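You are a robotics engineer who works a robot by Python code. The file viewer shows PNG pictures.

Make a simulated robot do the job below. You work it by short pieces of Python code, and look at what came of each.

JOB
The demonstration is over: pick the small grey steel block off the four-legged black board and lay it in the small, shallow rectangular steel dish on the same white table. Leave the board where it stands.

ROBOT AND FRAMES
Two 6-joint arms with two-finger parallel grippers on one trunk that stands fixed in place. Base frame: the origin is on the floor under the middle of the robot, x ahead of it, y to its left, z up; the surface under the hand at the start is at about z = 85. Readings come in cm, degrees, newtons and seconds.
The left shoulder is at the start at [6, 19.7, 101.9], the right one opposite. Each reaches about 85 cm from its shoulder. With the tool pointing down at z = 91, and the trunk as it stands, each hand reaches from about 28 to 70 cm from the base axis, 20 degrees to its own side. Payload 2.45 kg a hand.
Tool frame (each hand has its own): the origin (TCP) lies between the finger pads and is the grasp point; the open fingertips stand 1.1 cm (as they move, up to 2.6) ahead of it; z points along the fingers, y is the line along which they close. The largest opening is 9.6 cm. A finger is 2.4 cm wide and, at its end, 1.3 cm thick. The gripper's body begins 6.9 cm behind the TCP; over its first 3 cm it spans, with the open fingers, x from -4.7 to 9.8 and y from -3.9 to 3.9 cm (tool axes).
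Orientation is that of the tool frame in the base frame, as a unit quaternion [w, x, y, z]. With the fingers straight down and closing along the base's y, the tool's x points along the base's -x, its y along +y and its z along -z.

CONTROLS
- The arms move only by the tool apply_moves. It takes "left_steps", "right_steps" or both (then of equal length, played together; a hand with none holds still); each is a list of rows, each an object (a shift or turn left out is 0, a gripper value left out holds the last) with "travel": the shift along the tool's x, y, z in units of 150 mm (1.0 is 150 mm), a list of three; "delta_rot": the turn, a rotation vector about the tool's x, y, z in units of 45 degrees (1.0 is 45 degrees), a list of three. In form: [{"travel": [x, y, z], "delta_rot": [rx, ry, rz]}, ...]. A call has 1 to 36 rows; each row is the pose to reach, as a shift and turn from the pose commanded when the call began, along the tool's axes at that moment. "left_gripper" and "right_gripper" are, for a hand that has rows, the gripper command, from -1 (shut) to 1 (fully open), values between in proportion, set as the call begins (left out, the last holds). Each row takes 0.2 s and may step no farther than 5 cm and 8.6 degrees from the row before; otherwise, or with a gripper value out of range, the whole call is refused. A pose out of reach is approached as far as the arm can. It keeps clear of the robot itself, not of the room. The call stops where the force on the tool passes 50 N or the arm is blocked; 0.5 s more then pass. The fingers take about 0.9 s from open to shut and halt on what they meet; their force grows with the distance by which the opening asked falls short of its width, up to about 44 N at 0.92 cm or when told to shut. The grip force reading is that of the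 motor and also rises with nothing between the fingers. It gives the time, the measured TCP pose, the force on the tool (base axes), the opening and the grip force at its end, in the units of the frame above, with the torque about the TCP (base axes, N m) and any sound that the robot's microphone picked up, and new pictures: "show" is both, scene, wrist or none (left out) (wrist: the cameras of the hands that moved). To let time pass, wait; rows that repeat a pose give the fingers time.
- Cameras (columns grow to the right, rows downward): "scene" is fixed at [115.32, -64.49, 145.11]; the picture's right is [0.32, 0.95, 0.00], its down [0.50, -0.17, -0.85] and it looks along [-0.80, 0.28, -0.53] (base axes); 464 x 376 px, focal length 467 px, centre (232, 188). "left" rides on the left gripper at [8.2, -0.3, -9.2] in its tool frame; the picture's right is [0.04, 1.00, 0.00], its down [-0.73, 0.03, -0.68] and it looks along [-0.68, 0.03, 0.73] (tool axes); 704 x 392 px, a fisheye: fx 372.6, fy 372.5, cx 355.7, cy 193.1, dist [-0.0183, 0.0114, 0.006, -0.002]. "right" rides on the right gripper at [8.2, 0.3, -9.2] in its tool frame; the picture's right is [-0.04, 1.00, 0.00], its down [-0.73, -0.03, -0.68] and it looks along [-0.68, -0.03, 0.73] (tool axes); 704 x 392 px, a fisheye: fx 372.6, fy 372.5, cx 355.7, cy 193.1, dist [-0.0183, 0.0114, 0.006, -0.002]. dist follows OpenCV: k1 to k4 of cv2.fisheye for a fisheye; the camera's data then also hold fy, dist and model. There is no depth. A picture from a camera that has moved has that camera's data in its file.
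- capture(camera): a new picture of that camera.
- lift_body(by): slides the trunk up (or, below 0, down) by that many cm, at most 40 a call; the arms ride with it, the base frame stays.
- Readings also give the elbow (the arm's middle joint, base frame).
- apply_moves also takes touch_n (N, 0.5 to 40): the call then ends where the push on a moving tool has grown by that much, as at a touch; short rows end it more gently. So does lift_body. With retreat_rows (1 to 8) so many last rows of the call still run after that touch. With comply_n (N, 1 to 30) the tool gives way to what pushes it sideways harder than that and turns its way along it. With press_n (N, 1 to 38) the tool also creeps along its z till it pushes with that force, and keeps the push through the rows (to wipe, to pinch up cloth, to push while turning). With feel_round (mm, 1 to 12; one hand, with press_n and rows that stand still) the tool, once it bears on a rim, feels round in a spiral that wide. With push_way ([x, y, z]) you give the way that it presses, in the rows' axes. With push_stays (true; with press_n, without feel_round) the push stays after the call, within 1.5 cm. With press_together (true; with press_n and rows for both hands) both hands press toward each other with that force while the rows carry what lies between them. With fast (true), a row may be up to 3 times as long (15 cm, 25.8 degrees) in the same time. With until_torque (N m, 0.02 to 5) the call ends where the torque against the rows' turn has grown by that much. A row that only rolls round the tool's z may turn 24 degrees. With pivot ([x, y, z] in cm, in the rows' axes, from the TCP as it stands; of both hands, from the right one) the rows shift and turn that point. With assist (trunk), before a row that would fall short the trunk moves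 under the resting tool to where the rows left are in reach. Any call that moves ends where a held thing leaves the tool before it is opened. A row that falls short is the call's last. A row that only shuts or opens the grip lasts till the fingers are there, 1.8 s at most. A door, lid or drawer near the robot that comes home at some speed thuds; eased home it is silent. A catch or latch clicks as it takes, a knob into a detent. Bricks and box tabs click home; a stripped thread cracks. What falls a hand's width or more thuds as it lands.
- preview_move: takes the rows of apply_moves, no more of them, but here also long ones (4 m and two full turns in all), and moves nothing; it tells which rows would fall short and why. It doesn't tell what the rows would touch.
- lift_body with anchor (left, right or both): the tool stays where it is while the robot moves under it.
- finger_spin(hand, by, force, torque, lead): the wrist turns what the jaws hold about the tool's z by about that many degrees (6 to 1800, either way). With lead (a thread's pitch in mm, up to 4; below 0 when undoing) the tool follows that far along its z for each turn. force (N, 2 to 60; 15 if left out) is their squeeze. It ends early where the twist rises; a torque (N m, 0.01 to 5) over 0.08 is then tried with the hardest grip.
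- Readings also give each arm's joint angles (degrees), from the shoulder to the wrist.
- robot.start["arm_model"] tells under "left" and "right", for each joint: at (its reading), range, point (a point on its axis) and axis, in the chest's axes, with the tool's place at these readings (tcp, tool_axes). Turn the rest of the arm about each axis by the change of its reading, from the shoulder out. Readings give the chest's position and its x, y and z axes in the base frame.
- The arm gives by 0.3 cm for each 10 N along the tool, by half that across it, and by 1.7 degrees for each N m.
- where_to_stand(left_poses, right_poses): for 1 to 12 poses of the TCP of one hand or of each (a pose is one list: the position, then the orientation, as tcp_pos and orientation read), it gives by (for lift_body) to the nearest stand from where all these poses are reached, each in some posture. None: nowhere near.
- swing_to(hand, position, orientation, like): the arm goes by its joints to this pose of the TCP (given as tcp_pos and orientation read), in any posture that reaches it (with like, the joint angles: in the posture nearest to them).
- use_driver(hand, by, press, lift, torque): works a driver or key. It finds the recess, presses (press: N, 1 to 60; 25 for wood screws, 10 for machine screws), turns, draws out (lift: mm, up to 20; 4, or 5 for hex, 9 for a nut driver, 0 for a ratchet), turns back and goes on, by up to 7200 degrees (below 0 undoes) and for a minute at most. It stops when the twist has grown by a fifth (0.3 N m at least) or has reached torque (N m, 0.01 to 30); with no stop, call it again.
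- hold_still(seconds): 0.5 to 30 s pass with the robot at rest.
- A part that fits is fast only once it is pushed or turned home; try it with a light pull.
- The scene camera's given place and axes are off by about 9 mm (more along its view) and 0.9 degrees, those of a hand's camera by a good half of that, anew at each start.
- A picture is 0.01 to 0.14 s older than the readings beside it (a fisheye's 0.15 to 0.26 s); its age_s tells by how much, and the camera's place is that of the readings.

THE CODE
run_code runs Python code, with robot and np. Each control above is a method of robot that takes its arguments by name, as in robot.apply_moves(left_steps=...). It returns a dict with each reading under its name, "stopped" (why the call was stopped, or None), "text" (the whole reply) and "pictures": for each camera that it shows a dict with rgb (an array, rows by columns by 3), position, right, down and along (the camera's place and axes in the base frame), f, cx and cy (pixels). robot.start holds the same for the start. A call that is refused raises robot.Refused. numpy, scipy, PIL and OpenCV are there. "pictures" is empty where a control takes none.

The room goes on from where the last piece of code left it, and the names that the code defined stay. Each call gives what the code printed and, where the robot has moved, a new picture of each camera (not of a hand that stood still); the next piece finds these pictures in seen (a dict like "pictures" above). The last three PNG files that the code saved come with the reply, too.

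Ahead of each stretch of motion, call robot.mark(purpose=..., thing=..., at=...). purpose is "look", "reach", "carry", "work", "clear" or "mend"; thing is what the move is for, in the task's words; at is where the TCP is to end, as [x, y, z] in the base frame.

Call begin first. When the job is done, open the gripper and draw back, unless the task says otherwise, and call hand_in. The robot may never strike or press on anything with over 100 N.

Request:
begin()

```text
The code runs in /workdir/runs/start0.
time: 0.0
left_tcp_pos: [43.64, -4.21, 116.0]
left_orientation: [0.0, 0.0, 1.0, -0.002]
left_force: [0.1, 0.0, 0.1]
left_moment: [-0.03, 0.01, 0.01]
left_finger_gap: 9.63
left_finger_force: 0.1
left_joint angles: [-42.8, 36.0, 0.0, 58.9, -14.7, 98.7, 42.4]
left_elbow: [22.49, 13.8, 130.4]
right_tcp_pos: [35.25, -44.04, 115.4]
right_orientation: [0.0, 0.0, 1.0, 0.001]
right_force: [0.2, 0.2, -0.6]
right_moment: [-0.02, 0.0, 0.02]
right_finger_gap: 9.61
right_finger_force: 0.1
right_joint angles: [19.8, 0.0, 0.0, 80.1, -18.8, 92.6, -21.9]
right_elbow: [9.64, -32.1, 132.87]
trunk travel left (down, up): [-49.4, 9.6]
chest position: [0.09, -0.02, 101.7]
chest axes: [[1.0, -0.0001, -0.0005], [0.0001, 1.0, 0.0], [0.0005, 0.0, 1.0]]
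at 0 s; pictures: scene, right, left
```

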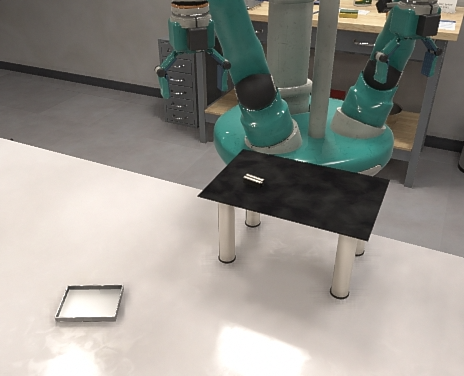

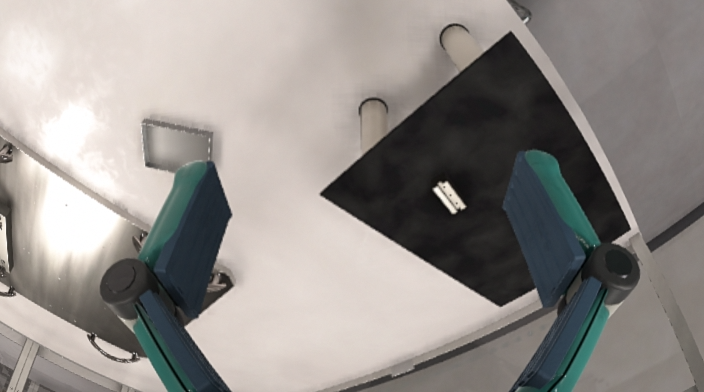

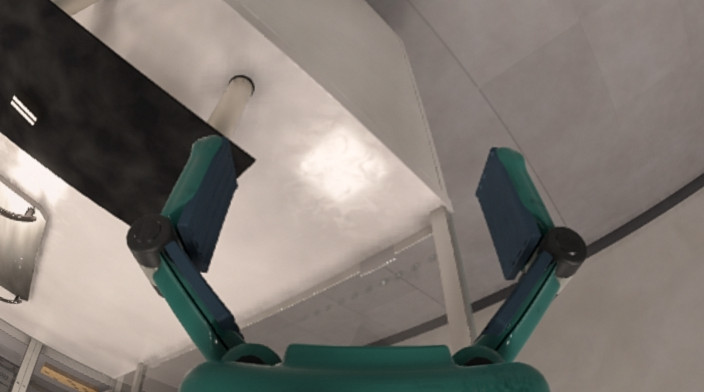

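```python
from PIL import Image
import cv2
print(robot.start.keys())
P=robot.start['pictures']
for k,p in P.items():
    print(k,{a:b for a,b in p.items() if a!='rgb'})
def crop(p,box,s,name):
    im=Image.fromarray(np.asarray(p['rgb']).astype('uint8')).crop(box)
    im=im.resize((im.width*s,im.height*s),Image.BICUBIC); im.save(name)
crop(P['scene'],(0,0,464,376),3,'a.png')
crop(P['right'],(400,160,500,240),10,'b.png')
crop(P['scene'],(225,160,285,200),16,'c.png')
print(robot.start['arm_model'])
```

```text
dict_keys(['stopped', 'text', 'time', 'left_tcp_pos', 'left_orientation', 'left_force', 'left_moment', 'left_finger_gap', 'left_finger_force', 'left_joint angles', 'left_elbow', 'right_tcp_pos', 'right_orientation', 'right_force', 'right_moment', 'right_finger_gap', 'right_finger_force', 'right_joint angles', 'right_elbow', 'trunk travel left (down, up)', 'chest position', 'chest axes', 'pictures', 'arm_model'])
scene {'position': array([115.32, -64.49, 145.11]), 'right': array([0.324 , 0.9461, 0.    ]), 'down': array([ 0.4999, -0.1712, -0.849 ]), 'along': array([-0.8032,  0.2751, -0.5284]), 'f': 467.0, 'cx': 232.0, 'cy': 188.0, 'age_s': 0.099}
right {'position': array([ 27.17, -43.64, 124.61]), 'right': array([ 3.990e-02,  9.992e-01, -1.000e-04]), 'down': array([ 0.7337, -0.0293,  0.6789]), 'along': array([ 0.6783, -0.0272, -0.7343]), 'f': 372.6, 'cx': 355.7, 'cy': 193.1, 'fy': 372.5, 'dist': array([-0.0183,  0.0114,  0.006 , -0.002 ]), 'model': 'fisheye', 'age_s': 0.22}
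left {'position': array([ 35.49,  -4.36, 125.23]), 'right': array([-0.0417,  0.9991, -0.0019]), 'down': array([0.7339, 0.0319, 0.6785]), 'along': array([ 0.6779,  0.0269, -0.7346]), 'f': 372.6, 'cx': 355.7, 'cy': 193.1, 'fy': 372.5, 'dist': array([-0.0183,  0.0114,  0.006 , -0.002 ]), 'model': 'fisheye', 'age_s': 0.224}
{'left': {'at': [-42.82, 36.04, 0.0, 58.86, -14.7, 98.68, 42.35], 'range': [[-129.0, 129.0], [-84.0, 118.0], [0.0, 0.0], [2.0, 147.0], [-164.0, 164.0], [-115.0, 115.0], [-172.0, 172.0]], 'point': [[5.96, 14.3, -14.7], [5.95, 19.72, 0.15], [10.28, 18.74, 9.16], [22.49, 13.88, 28.89], [29.38, 8.83, 33.67], [43.55, -4.08, 36.63], [43.56, -4.09, 29.63]], 'axis': [[-0.0004, 0.3429, 0.9394], [0.6799, 0.689, -0.2512], [0.0, 0.0, 0.0], [0.6799, 0.689, -0.2512], [-0.7307, 0.6655, -0.1523], [0.6734, 0.7393, -0.0003], [-0.0008, 0.0012, 1.0]], 'slides': [False, False, False, False, False, False, False], 'tcp': [43.57, -4.11, 14.46], 'tool_axes': [[-1.0, -0.0004, -0.0008], [-0.0004, 1.0, -0.0012], [0.0008, -0.0012, -1.0]]}, 'right': {'at': [19.78, 0.01, 0.0, 80.15, -18.82, 92.64, -21.87], 'range': [[-129.0, 129.0], [-84.0, 118.0], [0.0, 0.0], [2.0, 147.0], [-164.0, 164.0], [-115.0, 115.0], [-172.0, 172.0]], 'point': [[5.96, -14.29, -14.7], [5.95, -19.72, 0.15], [5.95, -23.16, 9.59], [9.29, -32.33, 31.19], [17.18, -36.72, 34.97], [35.16, -43.94, 35.87], [35.16, -43.93, 28.87]], 'axis': [[0.0004, 0.3429, -0.9394], [0.3383, 0.8839, 0.3228], [0.0, 0.0, 0.0], [0.3383, 0.8839, 0.3228], [0.9271, -0.3718, 0.0466], [0.3722, 0.9281, 0.0005], [0.0006, 0.0003, -1.0]], 'slides': [False, False, False, False, False, False, False], 'tcp': [35.17, -43.93, 13.71], 'tool_axes': [[-1.0, -0.0003, -0.0006], [-0.0003, 1.0, 0.0003], [0.0006, 0.0003, -1.0]]}}
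at 0 s; pictures: a.png, b.png, c.png
```

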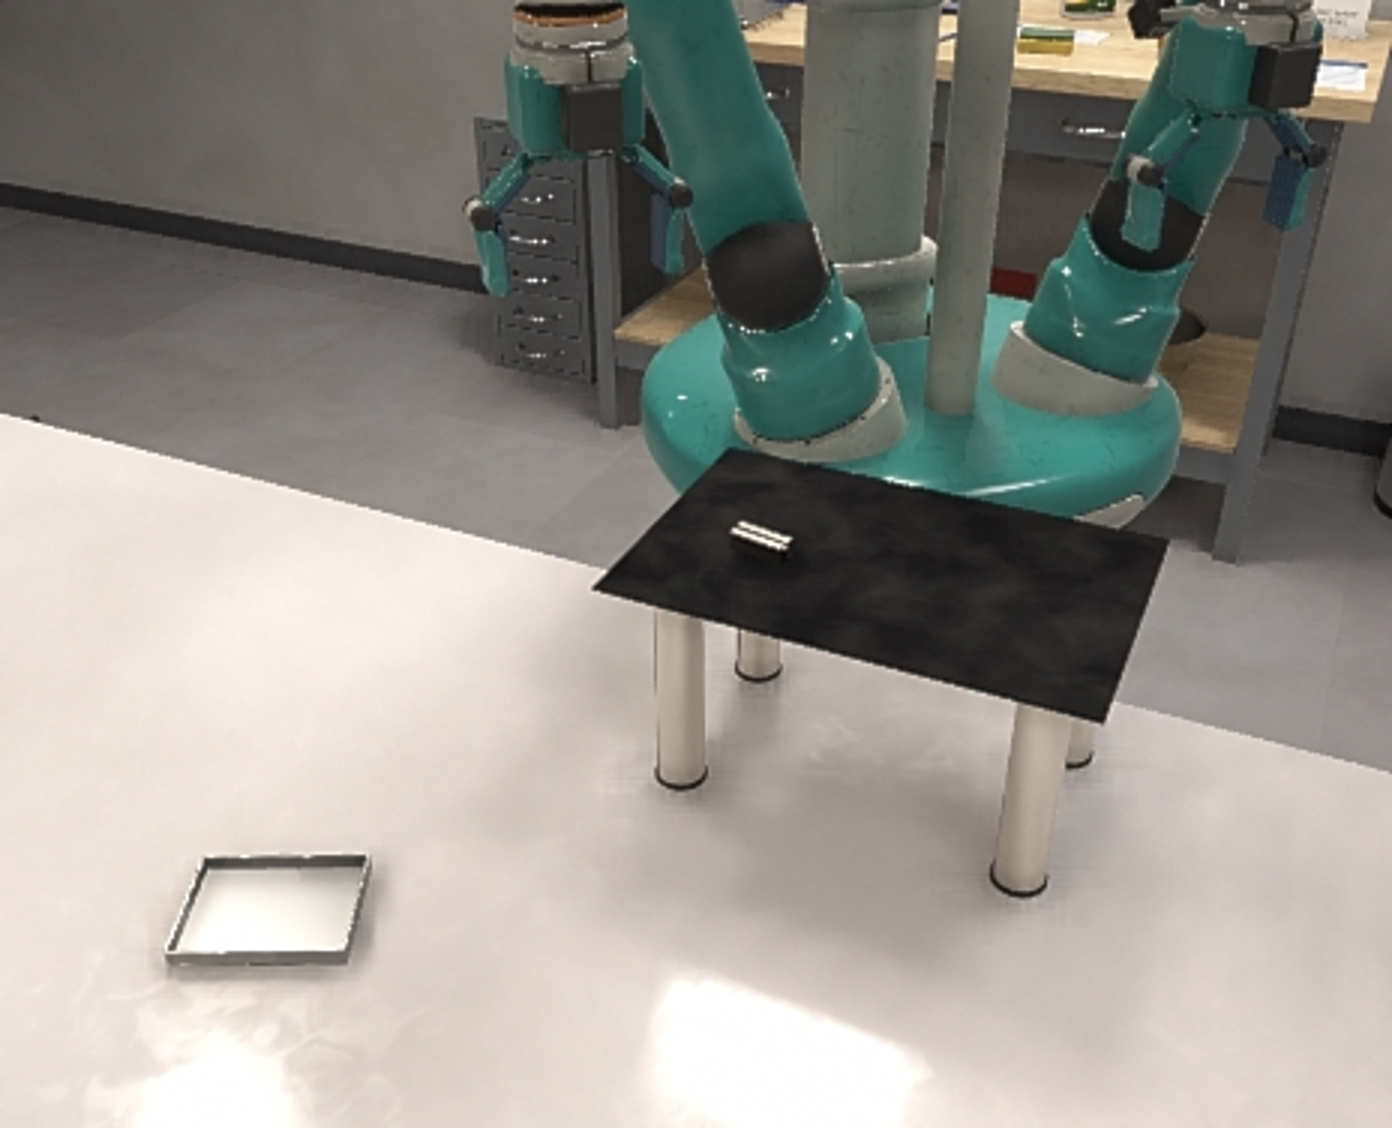

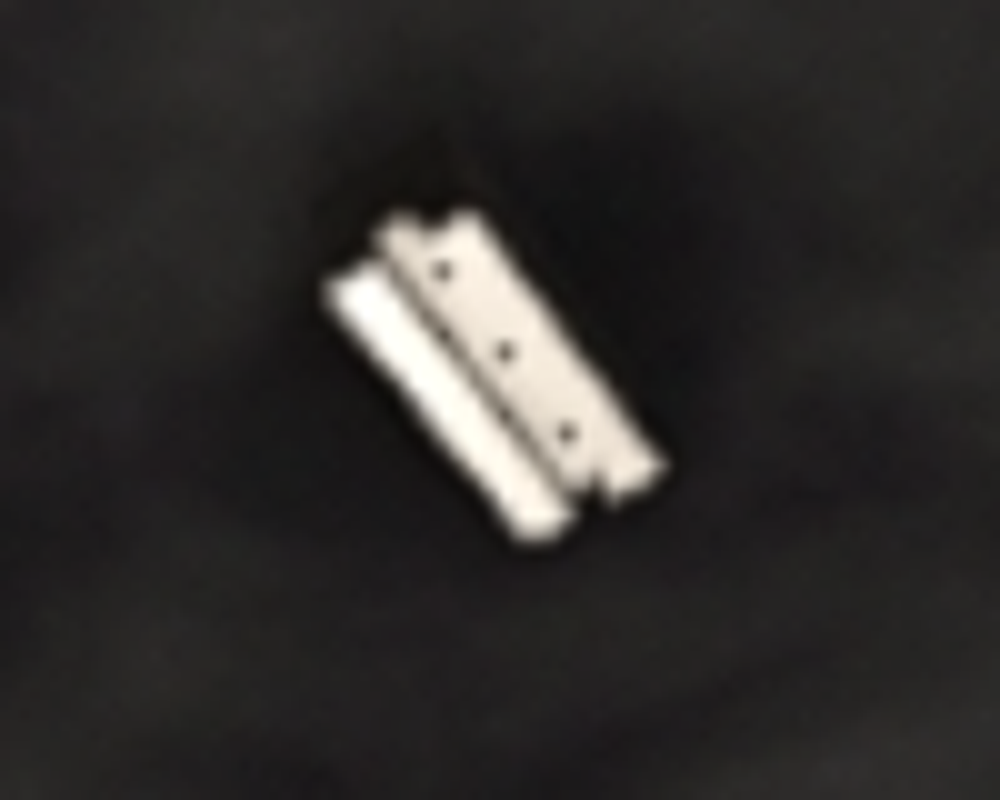

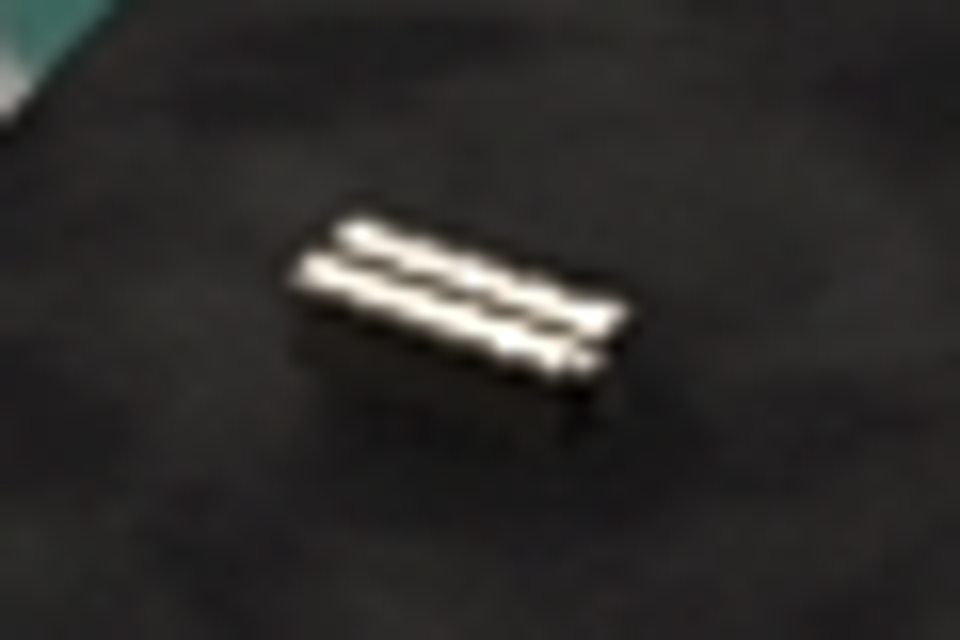

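```python
def ray(p,u,v):
    if p.get('model')=='fisheye':
        K=np.array([[p['f'],0,p['cx']],[0,p['fy'],p['cy']],[0,0,1.]])
        x,y=cv2.fisheye.undistortPoints(np.array([[[u,v]]],float),K,np.array(p['dist'],float))[0,0]
    else:
        x=(u-p['cx'])/p['f'];y=(v-p['cy'])/p['f']
    d=x*p['right']+y*p['down']+p['along']
    return np.array(p['position'],float),d/np.linalg.norm(d)
def proj(p,X):
    d=np.array(X,float)-p['position']; c=np.array([d@p['right'],d@p['down'],d@p['along']])
    if p.get('model')=='fisheye':
        r=np.hypot(c[0],c[1]);th=np.arctan2(r,c[2]);k=p['dist']
        td=th*(1+k[0]*th**2+k[1]*th**4+k[2]*th**6+k[3]*th**8)
        return np.array([p['cx']+p['f']*td*c[0]/r,p['cy']+p['fy']*td*c[1]/r])
    return np.array([p['cx']+p['f']*c[0]/c[2],p['cy']+p['f']*c[1]/c[2]])
def tri(*rs):
    A=np.zeros((3,3));b=np.zeros(3)
    for o,d in rs:
        M=np.eye(3)-np.outer(d,d);A+=M;b+=M@o
    X=np.linalg.solve(A,b)
    return X.round(2),[round(float(np.linalg.norm(np.cross(X-o,d))),2) for o,d in rs]
def onz(r,z):
    o,d=r;return (o+d*(z-o[2])/d[2]).round(2)
S,Rr,L=P['scene'],P['right'],P['left']
print('block',tri(ray(S,253.7,178.5),ray(Rr,449.5,197.5),ray(L,23.5,110)))
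print('block',tri(ray(S,253.7,178.5),ray(Rr,449.5,197.5)))
print('block',tri(ray(Rr,449.5,197.5),ray(L,23.5,110)))
print('board c',tri(ray(S,197.7,196),ray(Rr,501,307)))
print('board c',tri(ray(S,243,150),ray(Rr,320.5,193.5)))
print('board c',tri(ray(S,197.7,196),ray(Rr,320.5,193.5)))
print('board c',tri(ray(S,243,150),ray(Rr,511,31)))
print('board c',tri(ray(S,368,241),ray(Rr,501,307)))
print('board c',tri(ray(S,389.5,180),ray(Rr,631,230)))
print('board c',tri(ray(S,389.5,180),ray(Rr,631,230),ray(L,256,160)))
crop(Rr,(120,100,250,200),8,'a.png')
crop(S,(45,270,145,335),10,'b.png')
crop(L,(0,80,60,140),12,'c.png')
```

```text
block (array([ 48.17, -36.72, 101.81]), [0.61, 0.66, 0.72])
block (array([ 48.34, -37.03, 102.36]), [0.42, 0.42])
block (array([ 48.43, -36.38, 101.65]), [0.59, 0.59])
board c (array([ 51.74, -41.4 , 107.69]), [8.68, 8.68])
board c (array([ 45.2 , -42.76, 106.8 ]), [4.13, 4.13])
board c (array([ 48.85, -47.79, 100.99]), [0.23, 0.23])
board c (array([ 34.37, -33.88, 100.83]), [0.51, 0.51])
board c (array([ 69.39, -26.61, 101.48]), [0.6, 0.6])
board c (array([ 55.18, -13.04, 101.58]), [0.57, 0.57])
board c (array([ 54.92, -12.5 , 101.13]), [0.63, 0.85, 0.63])
at 0 s; pictures: a.png, b.png, c.png
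```

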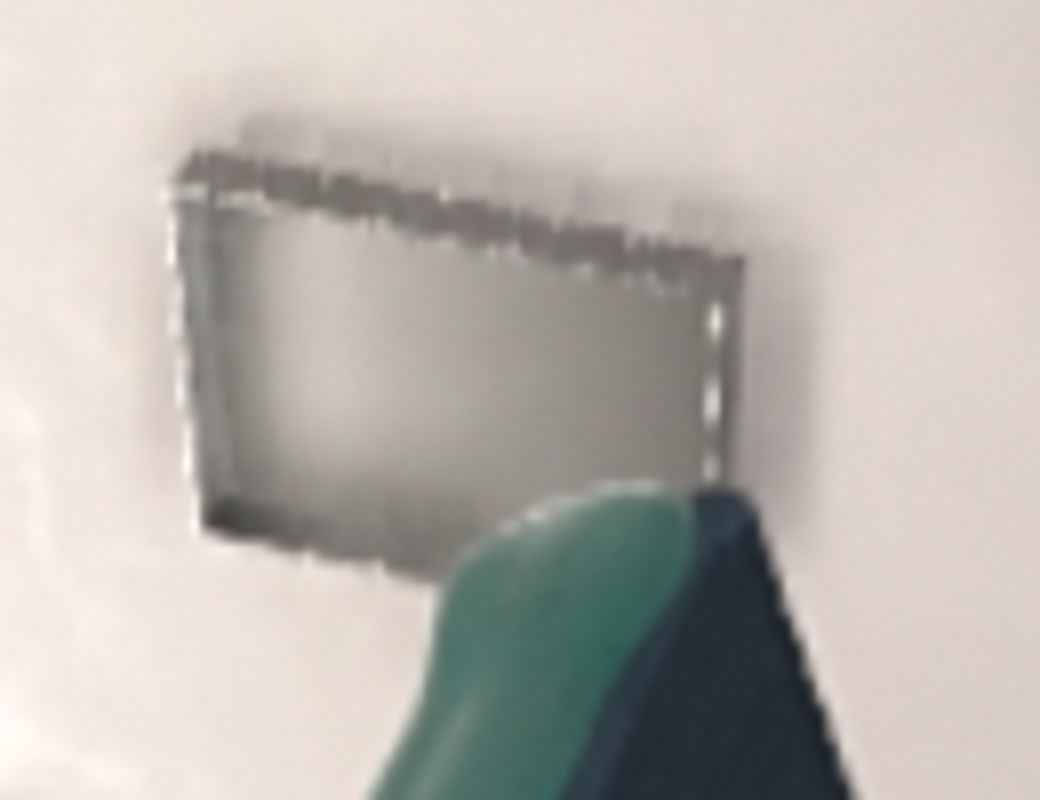

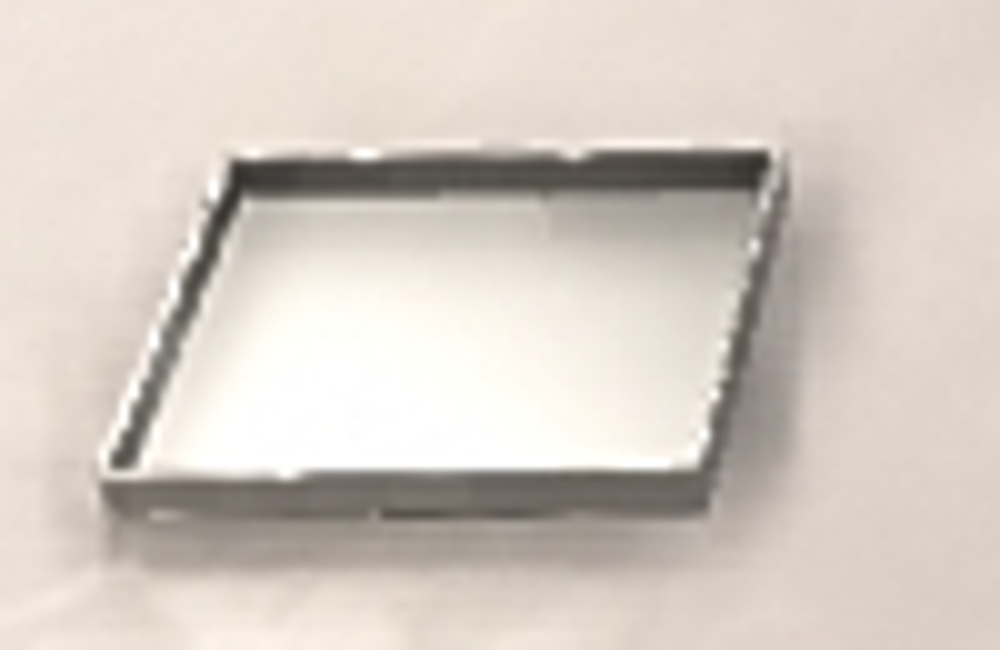

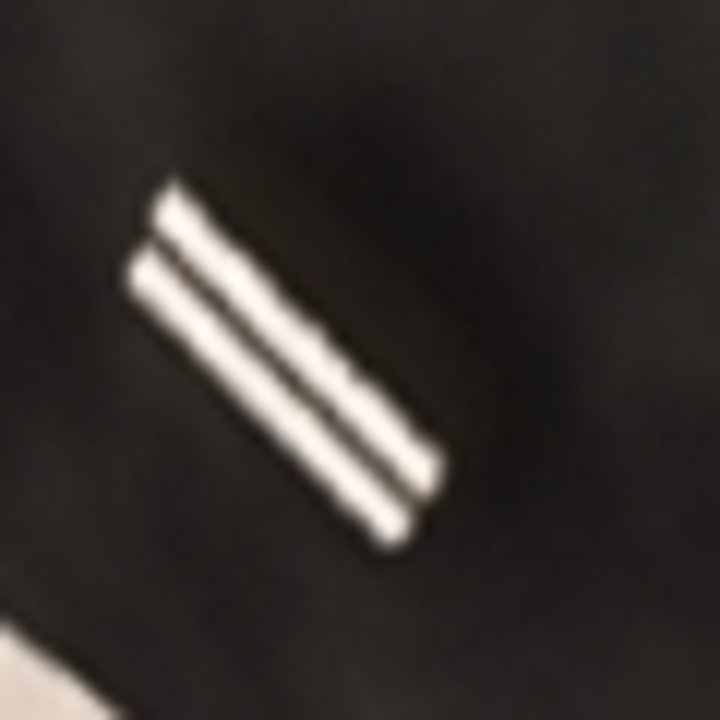

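```python
print('dish A',tri(ray(S,67.5,285.3),ray(Rr,141.3,123.3)))
print('dish B',tri(ray(S,123,284.7),ray(Rr,209.5,136.5)))
print('dish D',tri(ray(S,55,317.3),ray(Rr,144.5,166)))
for z in (85,86,86.5):
    print(z,[onz(ray(S,*q),z) for q in [(67.5,285.3),(123,284.7),(115.5,316.5),(55,317.3)]])
    print(z,[onz(ray(Rr,*q),z) for q in [(141.3,123.3),(209.5,136.5),(144.5,166)]])
print('block R',[onz(ray(Rr,*q),101.9) for q in [(431.7,188.2),(446.8,180),(466.5,206),(452.3,214.3)]])
print('block L',[onz(ray(L,*q),101.9) for q in [(14,94),(9.8,102.7),(32.3,125.7),(37,118)]])
print('block S',[onz(ray(S,*q),101.9) for q in [(242.5,177),(246.8,172.8),(264,178.7),(260.5,183.5)]])
def bright(p,box,s,name,g=0.5):
    a=np.asarray(p['rgb']).astype(float)/255
    a=(np.clip(a*3.5,0,1)**1.0*255).astype('uint8')
    im=Image.fromarray(a).crop(box)
    im=im.resize((im.width*s,im.height*s),Image.BICUBIC); im.save(name)
bright(Rr,(400,160,500,240),10,'a.png')
bright(S,(225,160,285,200),16,'b.png')
bright(L,(0,80,60,140),12,'c.png')
```

```text
dish A (array([ 48.22, -72.42,  87.09]), [0.24, 0.24])
dish B (array([ 51.32, -63.08,  87.06]), [0.15, 0.15])
dish D (array([ 55.24, -74.76,  87.15]), [0.37, 0.37])
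85 [array([ 46.02, -72.49,  85.  ]), array([ 49.14, -62.88,  85.  ]), array([ 56.44, -65.12,  85.  ]), array([ 53.31, -74.8 ,  85.  ])]
85 [array([ 49.38, -74.33,  85.  ]), array([ 52.63, -64.32,  85.  ]), array([ 56.86, -77.02,  85.  ])]
86 [array([ 47.17, -72.35,  86.  ]), array([ 50.24, -62.91,  86.  ]), array([ 57.42, -65.11,  86.  ]), array([ 54.34, -74.62,  86.  ])]
86 [array([ 48.82, -73.56,  86.  ]), array([ 51.98, -63.8 ,  86.  ]), array([ 56.11, -76.17,  86.  ])]
86.5 [array([ 47.74, -72.29,  86.5 ]), array([ 50.79, -62.92,  86.5 ]), array([ 57.91, -65.11,  86.5 ]), array([ 54.86, -74.54,  86.5 ])]
86.5 [array([ 48.54, -73.17,  86.5 ]), array([ 51.66, -63.53,  86.5 ]), array([ 55.74, -75.75,  86.5 ])]
block R [array([ 47.84, -38.14, 101.9 ]), array([ 46.98, -36.95, 101.9 ]), array([ 50.1 , -34.73, 101.9 ]), array([ 51.09, -35.9 , 101.9 ])]
block L [array([ 45.83, -35.87, 101.9 ]), array([ 46.67, -37.13, 101.9 ]), array([ 49.51, -35.12, 101.9 ]), array([ 48.71, -33.88, 101.9 ])]
block S [array([ 46.67, -38.96, 101.9 ]), array([ 45.5 , -37.68, 101.9 ]), array([ 48.5 , -35.49, 101.9 ]), array([ 49.85, -36.71, 101.9 ])]
at 0 s; pictures: a.png, b.png, c.png
```

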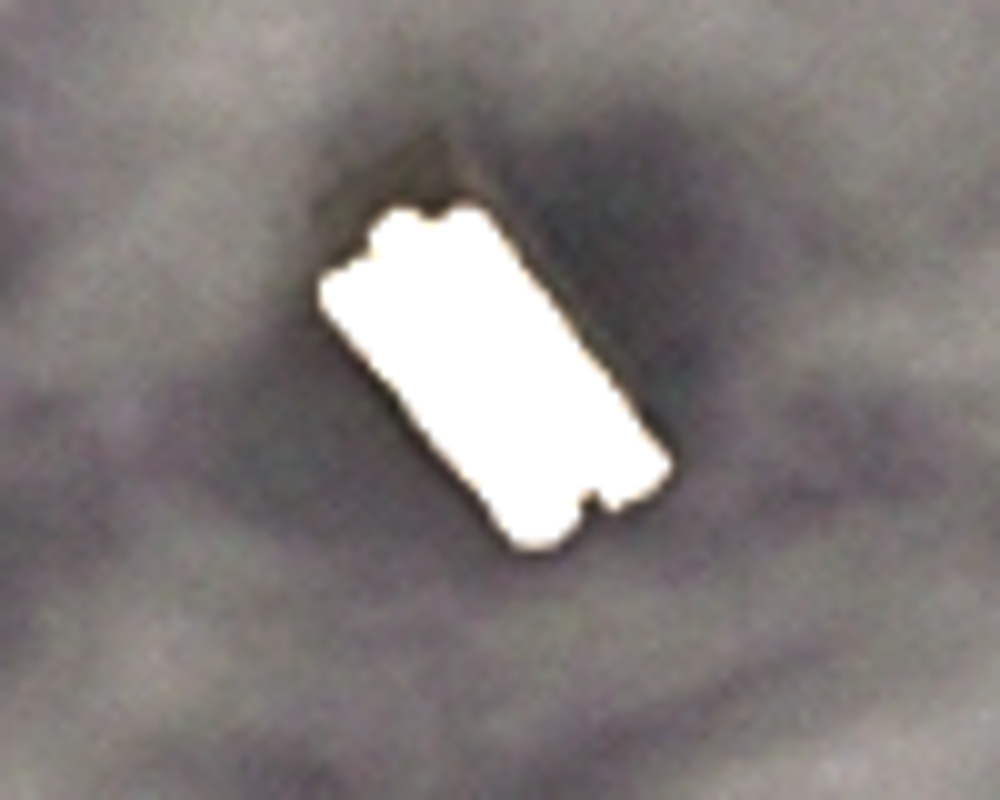

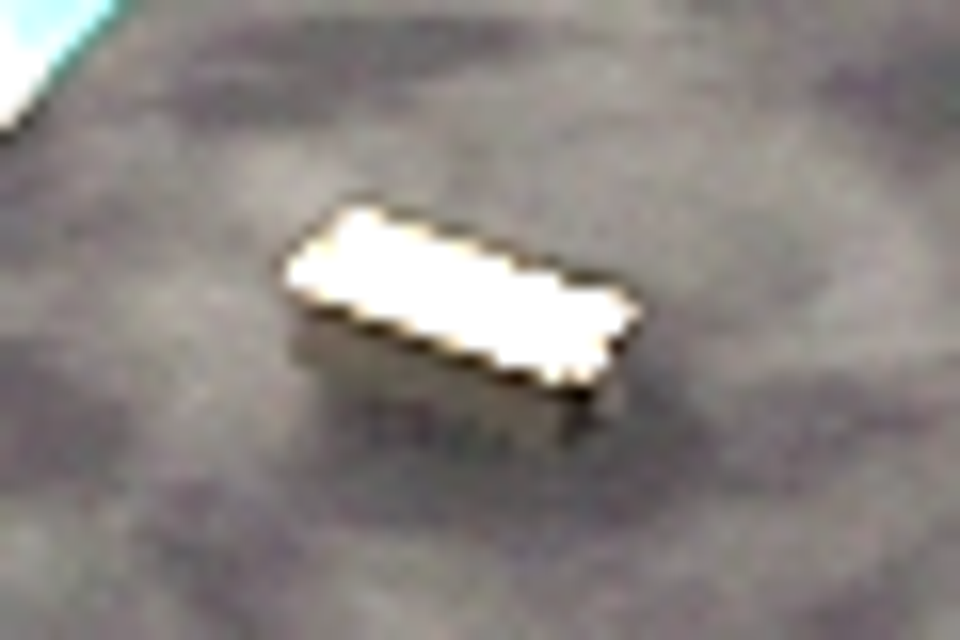

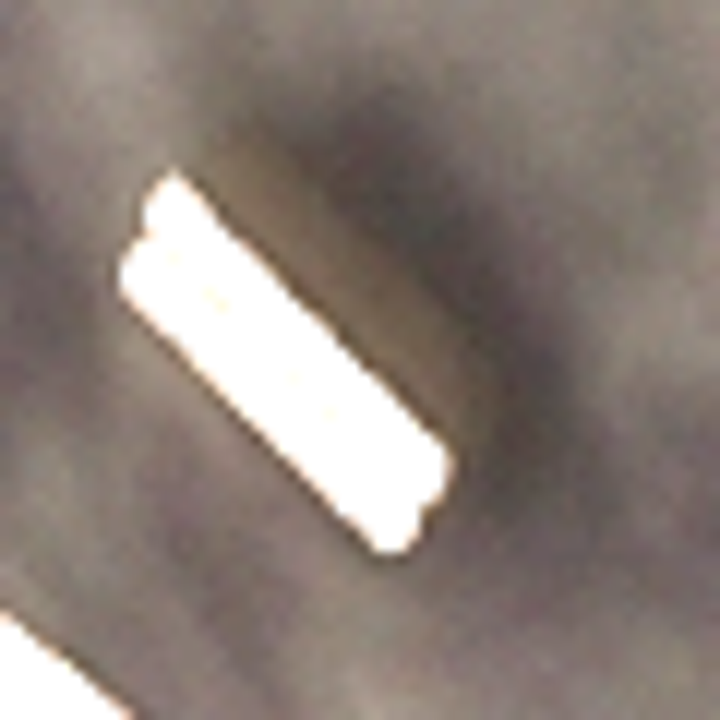

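```python
from scipy.spatial.transform import Rotation as Ro, Slerp
R0=np.diag([-1.,1,-1])
def ori(yaw,t): return Ro.from_euler('z',yaw,degrees=True).as_matrix()@Ro.from_euler('y',-t,degrees=True).as_matrix()@R0
def q_of(R): x,y,z,w=Ro.from_matrix(R).as_quat(); return [w,x,y,z]
def R_of(q): return Ro.from_quat([q[1],q[2],q[3],q[0]]).as_matrix()
def row(p0,Rc,p,R):
    return {'travel':[float(a) for a in Rc.T@(np.array(p)-p0)/15],'delta_rot':[float(a) for a in Ro.from_matrix(Rc.T@R).as_rotvec(degrees=True)/45]}
st=robot.start
p0=np.array(st['right_tcp_pos']);Rc=R_of(st['right_orientation'])
for yaw,t in [(-18,0),(-46,10),(-46,15),(-46,18),(-46,20),(-46,22),(-18,20),(-18,22),(-18,25),(-30,22)]:
    R=ori(yaw,t); p=np.array([53.3,-69,86.0])-R@np.array([0.4,0,2.2])
    Rg=ori(35.5,t); pg=np.array([48.3,-36.7,101.4])-Rg@np.array([0.4,0,2.2])
    r=robot.preview_move(right_steps=[row(p0,Rc,pg,Rg),row(p0,Rc,pg+[0,0,6],Rg),row(p0,Rc,p+[-2,2,18],R),row(p0,Rc,p,R)])
    w=robot.where_to_stand(right_poses=[list(map(float,p))+q_of(R)])
    print(yaw,t,r['text'],'|',w['text'])
```

```text
-18 0 right hand would fall short: row 3, 4 (row 3: the arm is stretched; short by 13.6 cm and 23.0 degrees; no clear posture reaches the last pose from here; with assist the robot looks for a place from which the rows are in reach) | by: None
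-46 10 right hand would fall short: row 3, 4 (row 3: the arm is stretched; short by 7.1 cm and 18.0 degrees; no clear posture reaches the last pose from here; it does with the tool turned by [-1.0, -30.0, 4.0] degrees about the base axes; with assist the robot looks for a place from which the rows are in reach) | by: None
-46 15 right hand would fall short: row 3, 4 (row 3: the arm is stretched; short by 3.8 cm and 10.0 degrees; the last pose is in reach with the trunk moved by 5.0 cm; with assist the robot looks for a place from which the rows are in reach) | by: None
-46 18 right hand would fall short: row 3 (row 3: the arm is stretched; short by 1.7 cm and 4.0 degrees; another posture of the arm reaches the last pose; with assist the robot looks for a place from which the rows are in reach) | by: None
-46 20 every row is in reach | by: None
-46 22 every row is in reach | by: None
-18 20 right hand would fall short: row 3 (row 3: the arm is stretched; short by 2.1 cm and 4.0 degrees; another posture of the arm reaches the last pose; with assist the robot looks for a place from which the rows are in reach) | by: None
-18 22 right hand would fall short: row 3 (row 3: the arm is stretched; short by 0.7 cm and 1.0 degrees; another posture of the arm reaches the last pose; with assist the robot looks for a place from which the rows are in reach) | by: None
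-18 25 every row is in reach | by: None
-30 22 every row is in reach | by: None
at 0 s; pictures: scene
```

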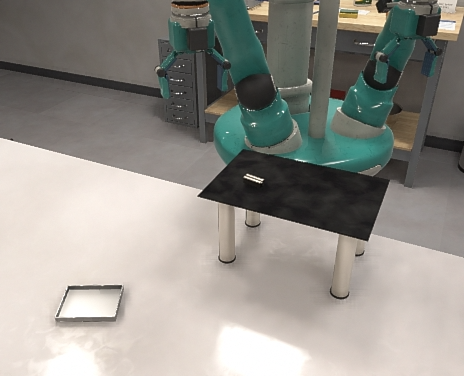

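```python
def smooth(s): return s*s*(3-2*s)
def line_rows(p0,Rc,p1,R1,n):
    sl=Slerp([0,1],Ro.from_matrix([Rc,R1]))
    return [row(p0,Rc,p0+(np.array(p1)-p0)*smooth((i+1)/n),sl(smooth((i+1)/n)).as_matrix()) for i in range(n)]
T=22
Rg=ori(35.5,T); pg=np.array([48.3,-36.7,101.4])-Rg@np.array([0.4,0,2.2])
ppre=pg-Rg[:,2]*5.5
print(pg,ppre)
rows=line_rows(p0,Rc,ppre,Rg,10)
print(robot.preview_move(right_steps=rows)['text'])
robot.mark(purpose='reach',thing='small grey steel block',at=[float(a) for a in pg])
r1=robot.apply_moves(right_steps=rows,right_gripper=-0.15,show='both')
print(r1['text'])
```

```text
[ 47.93099322 -36.96320998 103.58964712] [ 46.25364149 -38.15965334 108.68915832]
every row is in reach
time: 3.1
left_tcp_pos: [43.69, -4.21, 115.97]
left_orientation: [0.0, 0.0, 1.0, -0.002]
left_force: [-0.3, -0.4, -0.5]
left_moment: [-0.01, 0.03, 0.03]
left_finger_gap: 9.63
left_finger_force: 0.0
left_joint angles: [-42.8, 36.1, 0.0, 58.8, -14.7, 98.7, 42.3]
left_elbow: [22.45, 13.84, 130.54]
right_tcp_pos: [46.25, -38.05, 108.82]
right_orientation: [0.18, -0.3, 0.935, 0.056]
right_force: [-0.2, -0.3, -0.8]
right_moment: [-0.02, -0.01, 0.02]
right_finger_gap: 4.03
right_finger_force: 0.0
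right_joint angles: [20.0, 5.8, 0.0, 89.7, -0.5, 65.6, -58.6]
right_elbow: [12.39, -32.91, 132.12]
right joints allow a turn about the tool's z of: [230.0, -110.0]
trunk travel left (down, up): [-49.4, 9.6]
chest position: [0.1, -0.01, 101.7]
chest axes: [[1.0, 0.0, -0.0005], [0.0, 1.0, 0.0], [0.0005, 0.0, 1.0]]
at 3 s; pictures: scene, right
```

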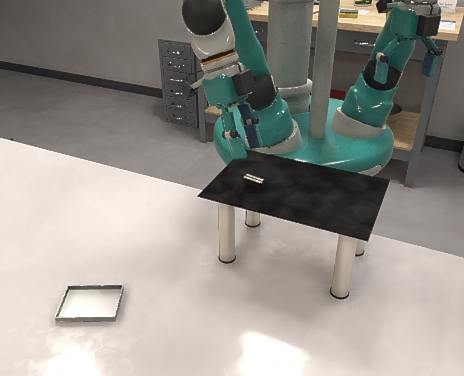

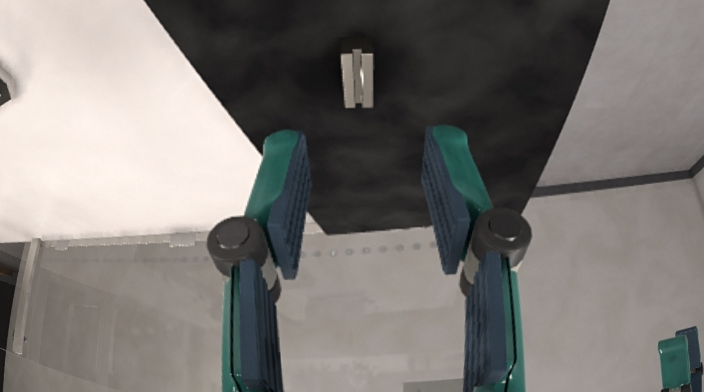

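```python
R2=seen['right'];S2=seen['scene']
print({a:b for a,b in R2.items() if a!='rgb'})
crop(R2,(318,25,398,120),10,'a.png')
bright(R2,(318,25,398,120),10,'b.png')
crop(R2,(240,100,520,300),5,'c.png')
```

```text
{'position': array([ 37.08, -44.13, 114.31]), 'right': array([-0.5503,  0.8349,  0.0118]), 'down': array([0.3665, 0.2289, 0.9018]), 'along': array([ 0.7502,  0.5007, -0.4319]), 'f': 372.6, 'cx': 355.7, 'cy': 193.1, 'fy': 372.5, 'dist': array([-0.0183,  0.0114,  0.006 , -0.002 ]), 'model': 'fisheye', 'age_s': 0.213}
at 3 s; pictures: a.png, b.png, c.png
```

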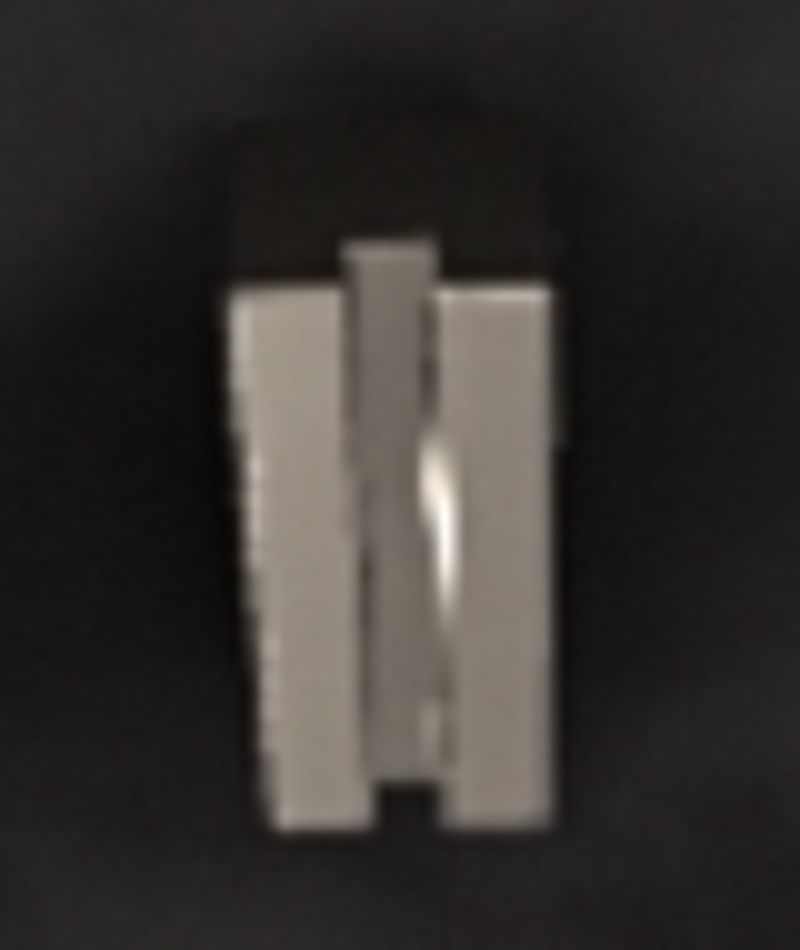

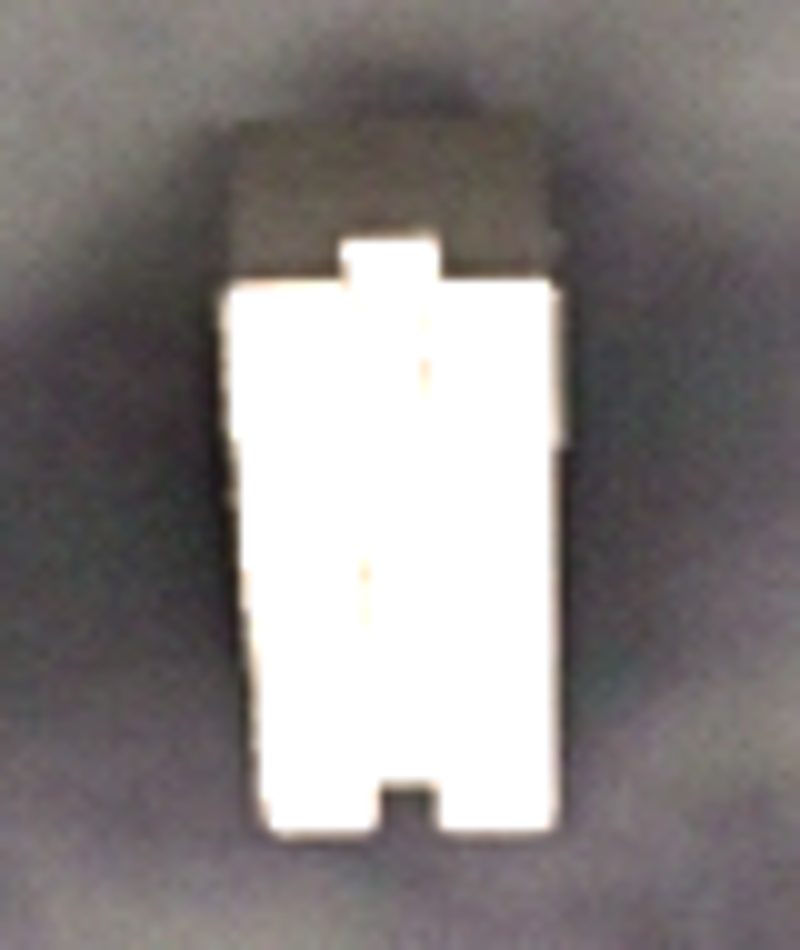

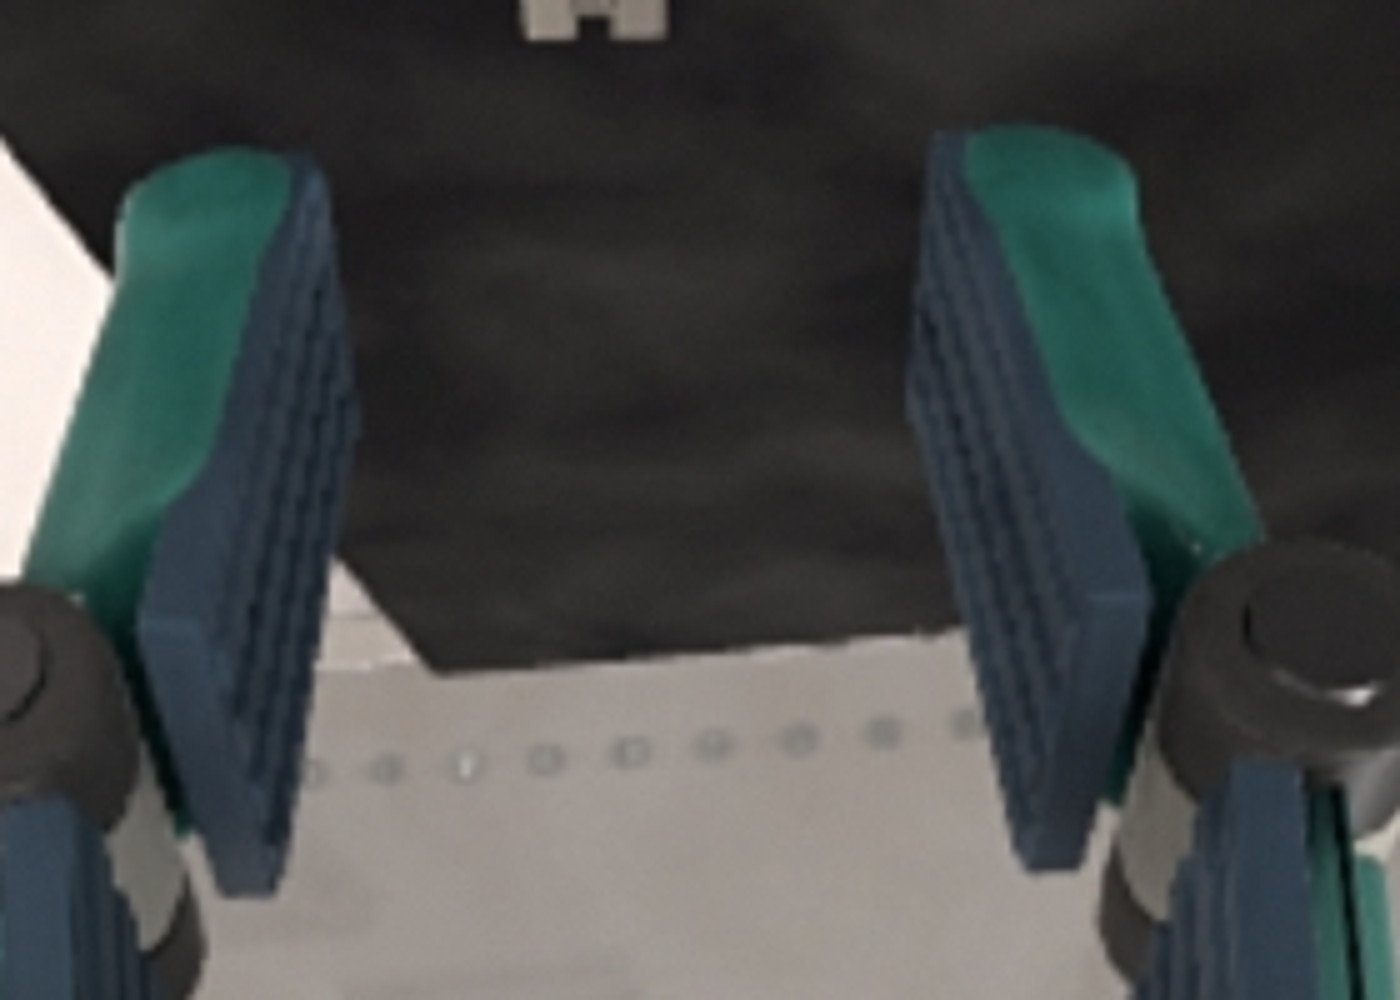

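```python
def tile(items,name,s=10,h=20):
    ims=[]
    for p,(u,v) in items:
        im=Image.fromarray(np.asarray(p['rgb']).astype('uint8')).crop((u-h,v-h,u+h,v+h)).resize((2*h*s,2*h*s),Image.BICUBIC)
        a=(255*(np.asarray(im)/255.)**0.7).astype('uint8').copy()
        cv2.drawMarker(a,(h*s,h*s),(255,0,0),cv2.MARKER_CROSS,14,1)
        cv2.putText(a,f'{u},{v}',(5,20),0,0.6,(255,255,0),2)
        ims.append(a)
    while len(ims)%4: ims.append(np.zeros_like(ims[0]))
    Image.fromarray(np.vstack([np.hstack(ims[i:i+4]) for i in range(0,len(ims),4)])).save(name)
tile([(Rr,(214,162)),(Rr,(232,213)),(Rr,(517,153)),(Rr,(502,204)),(R2,(304,133)),(R2,(312,182)),(R2,(426,128)),(R2,(421,177))],'a.png')
tile([(Rr,(320,193)),(Rr,(511,31)),(Rr,(501,307)),(Rr,(631,230)),(S,(198,196)),(S,(243,150)),(S,(368,241)),(S,(389,180)),(L,(256,160)),(R2,(327,235)),(S,(166,97)),(S,(221,90))],'b.png')
crop(S2,(200,90,290,200),9,'c.png')
```

```text
at 3 s; pictures: a.png, b.png, c.png
```

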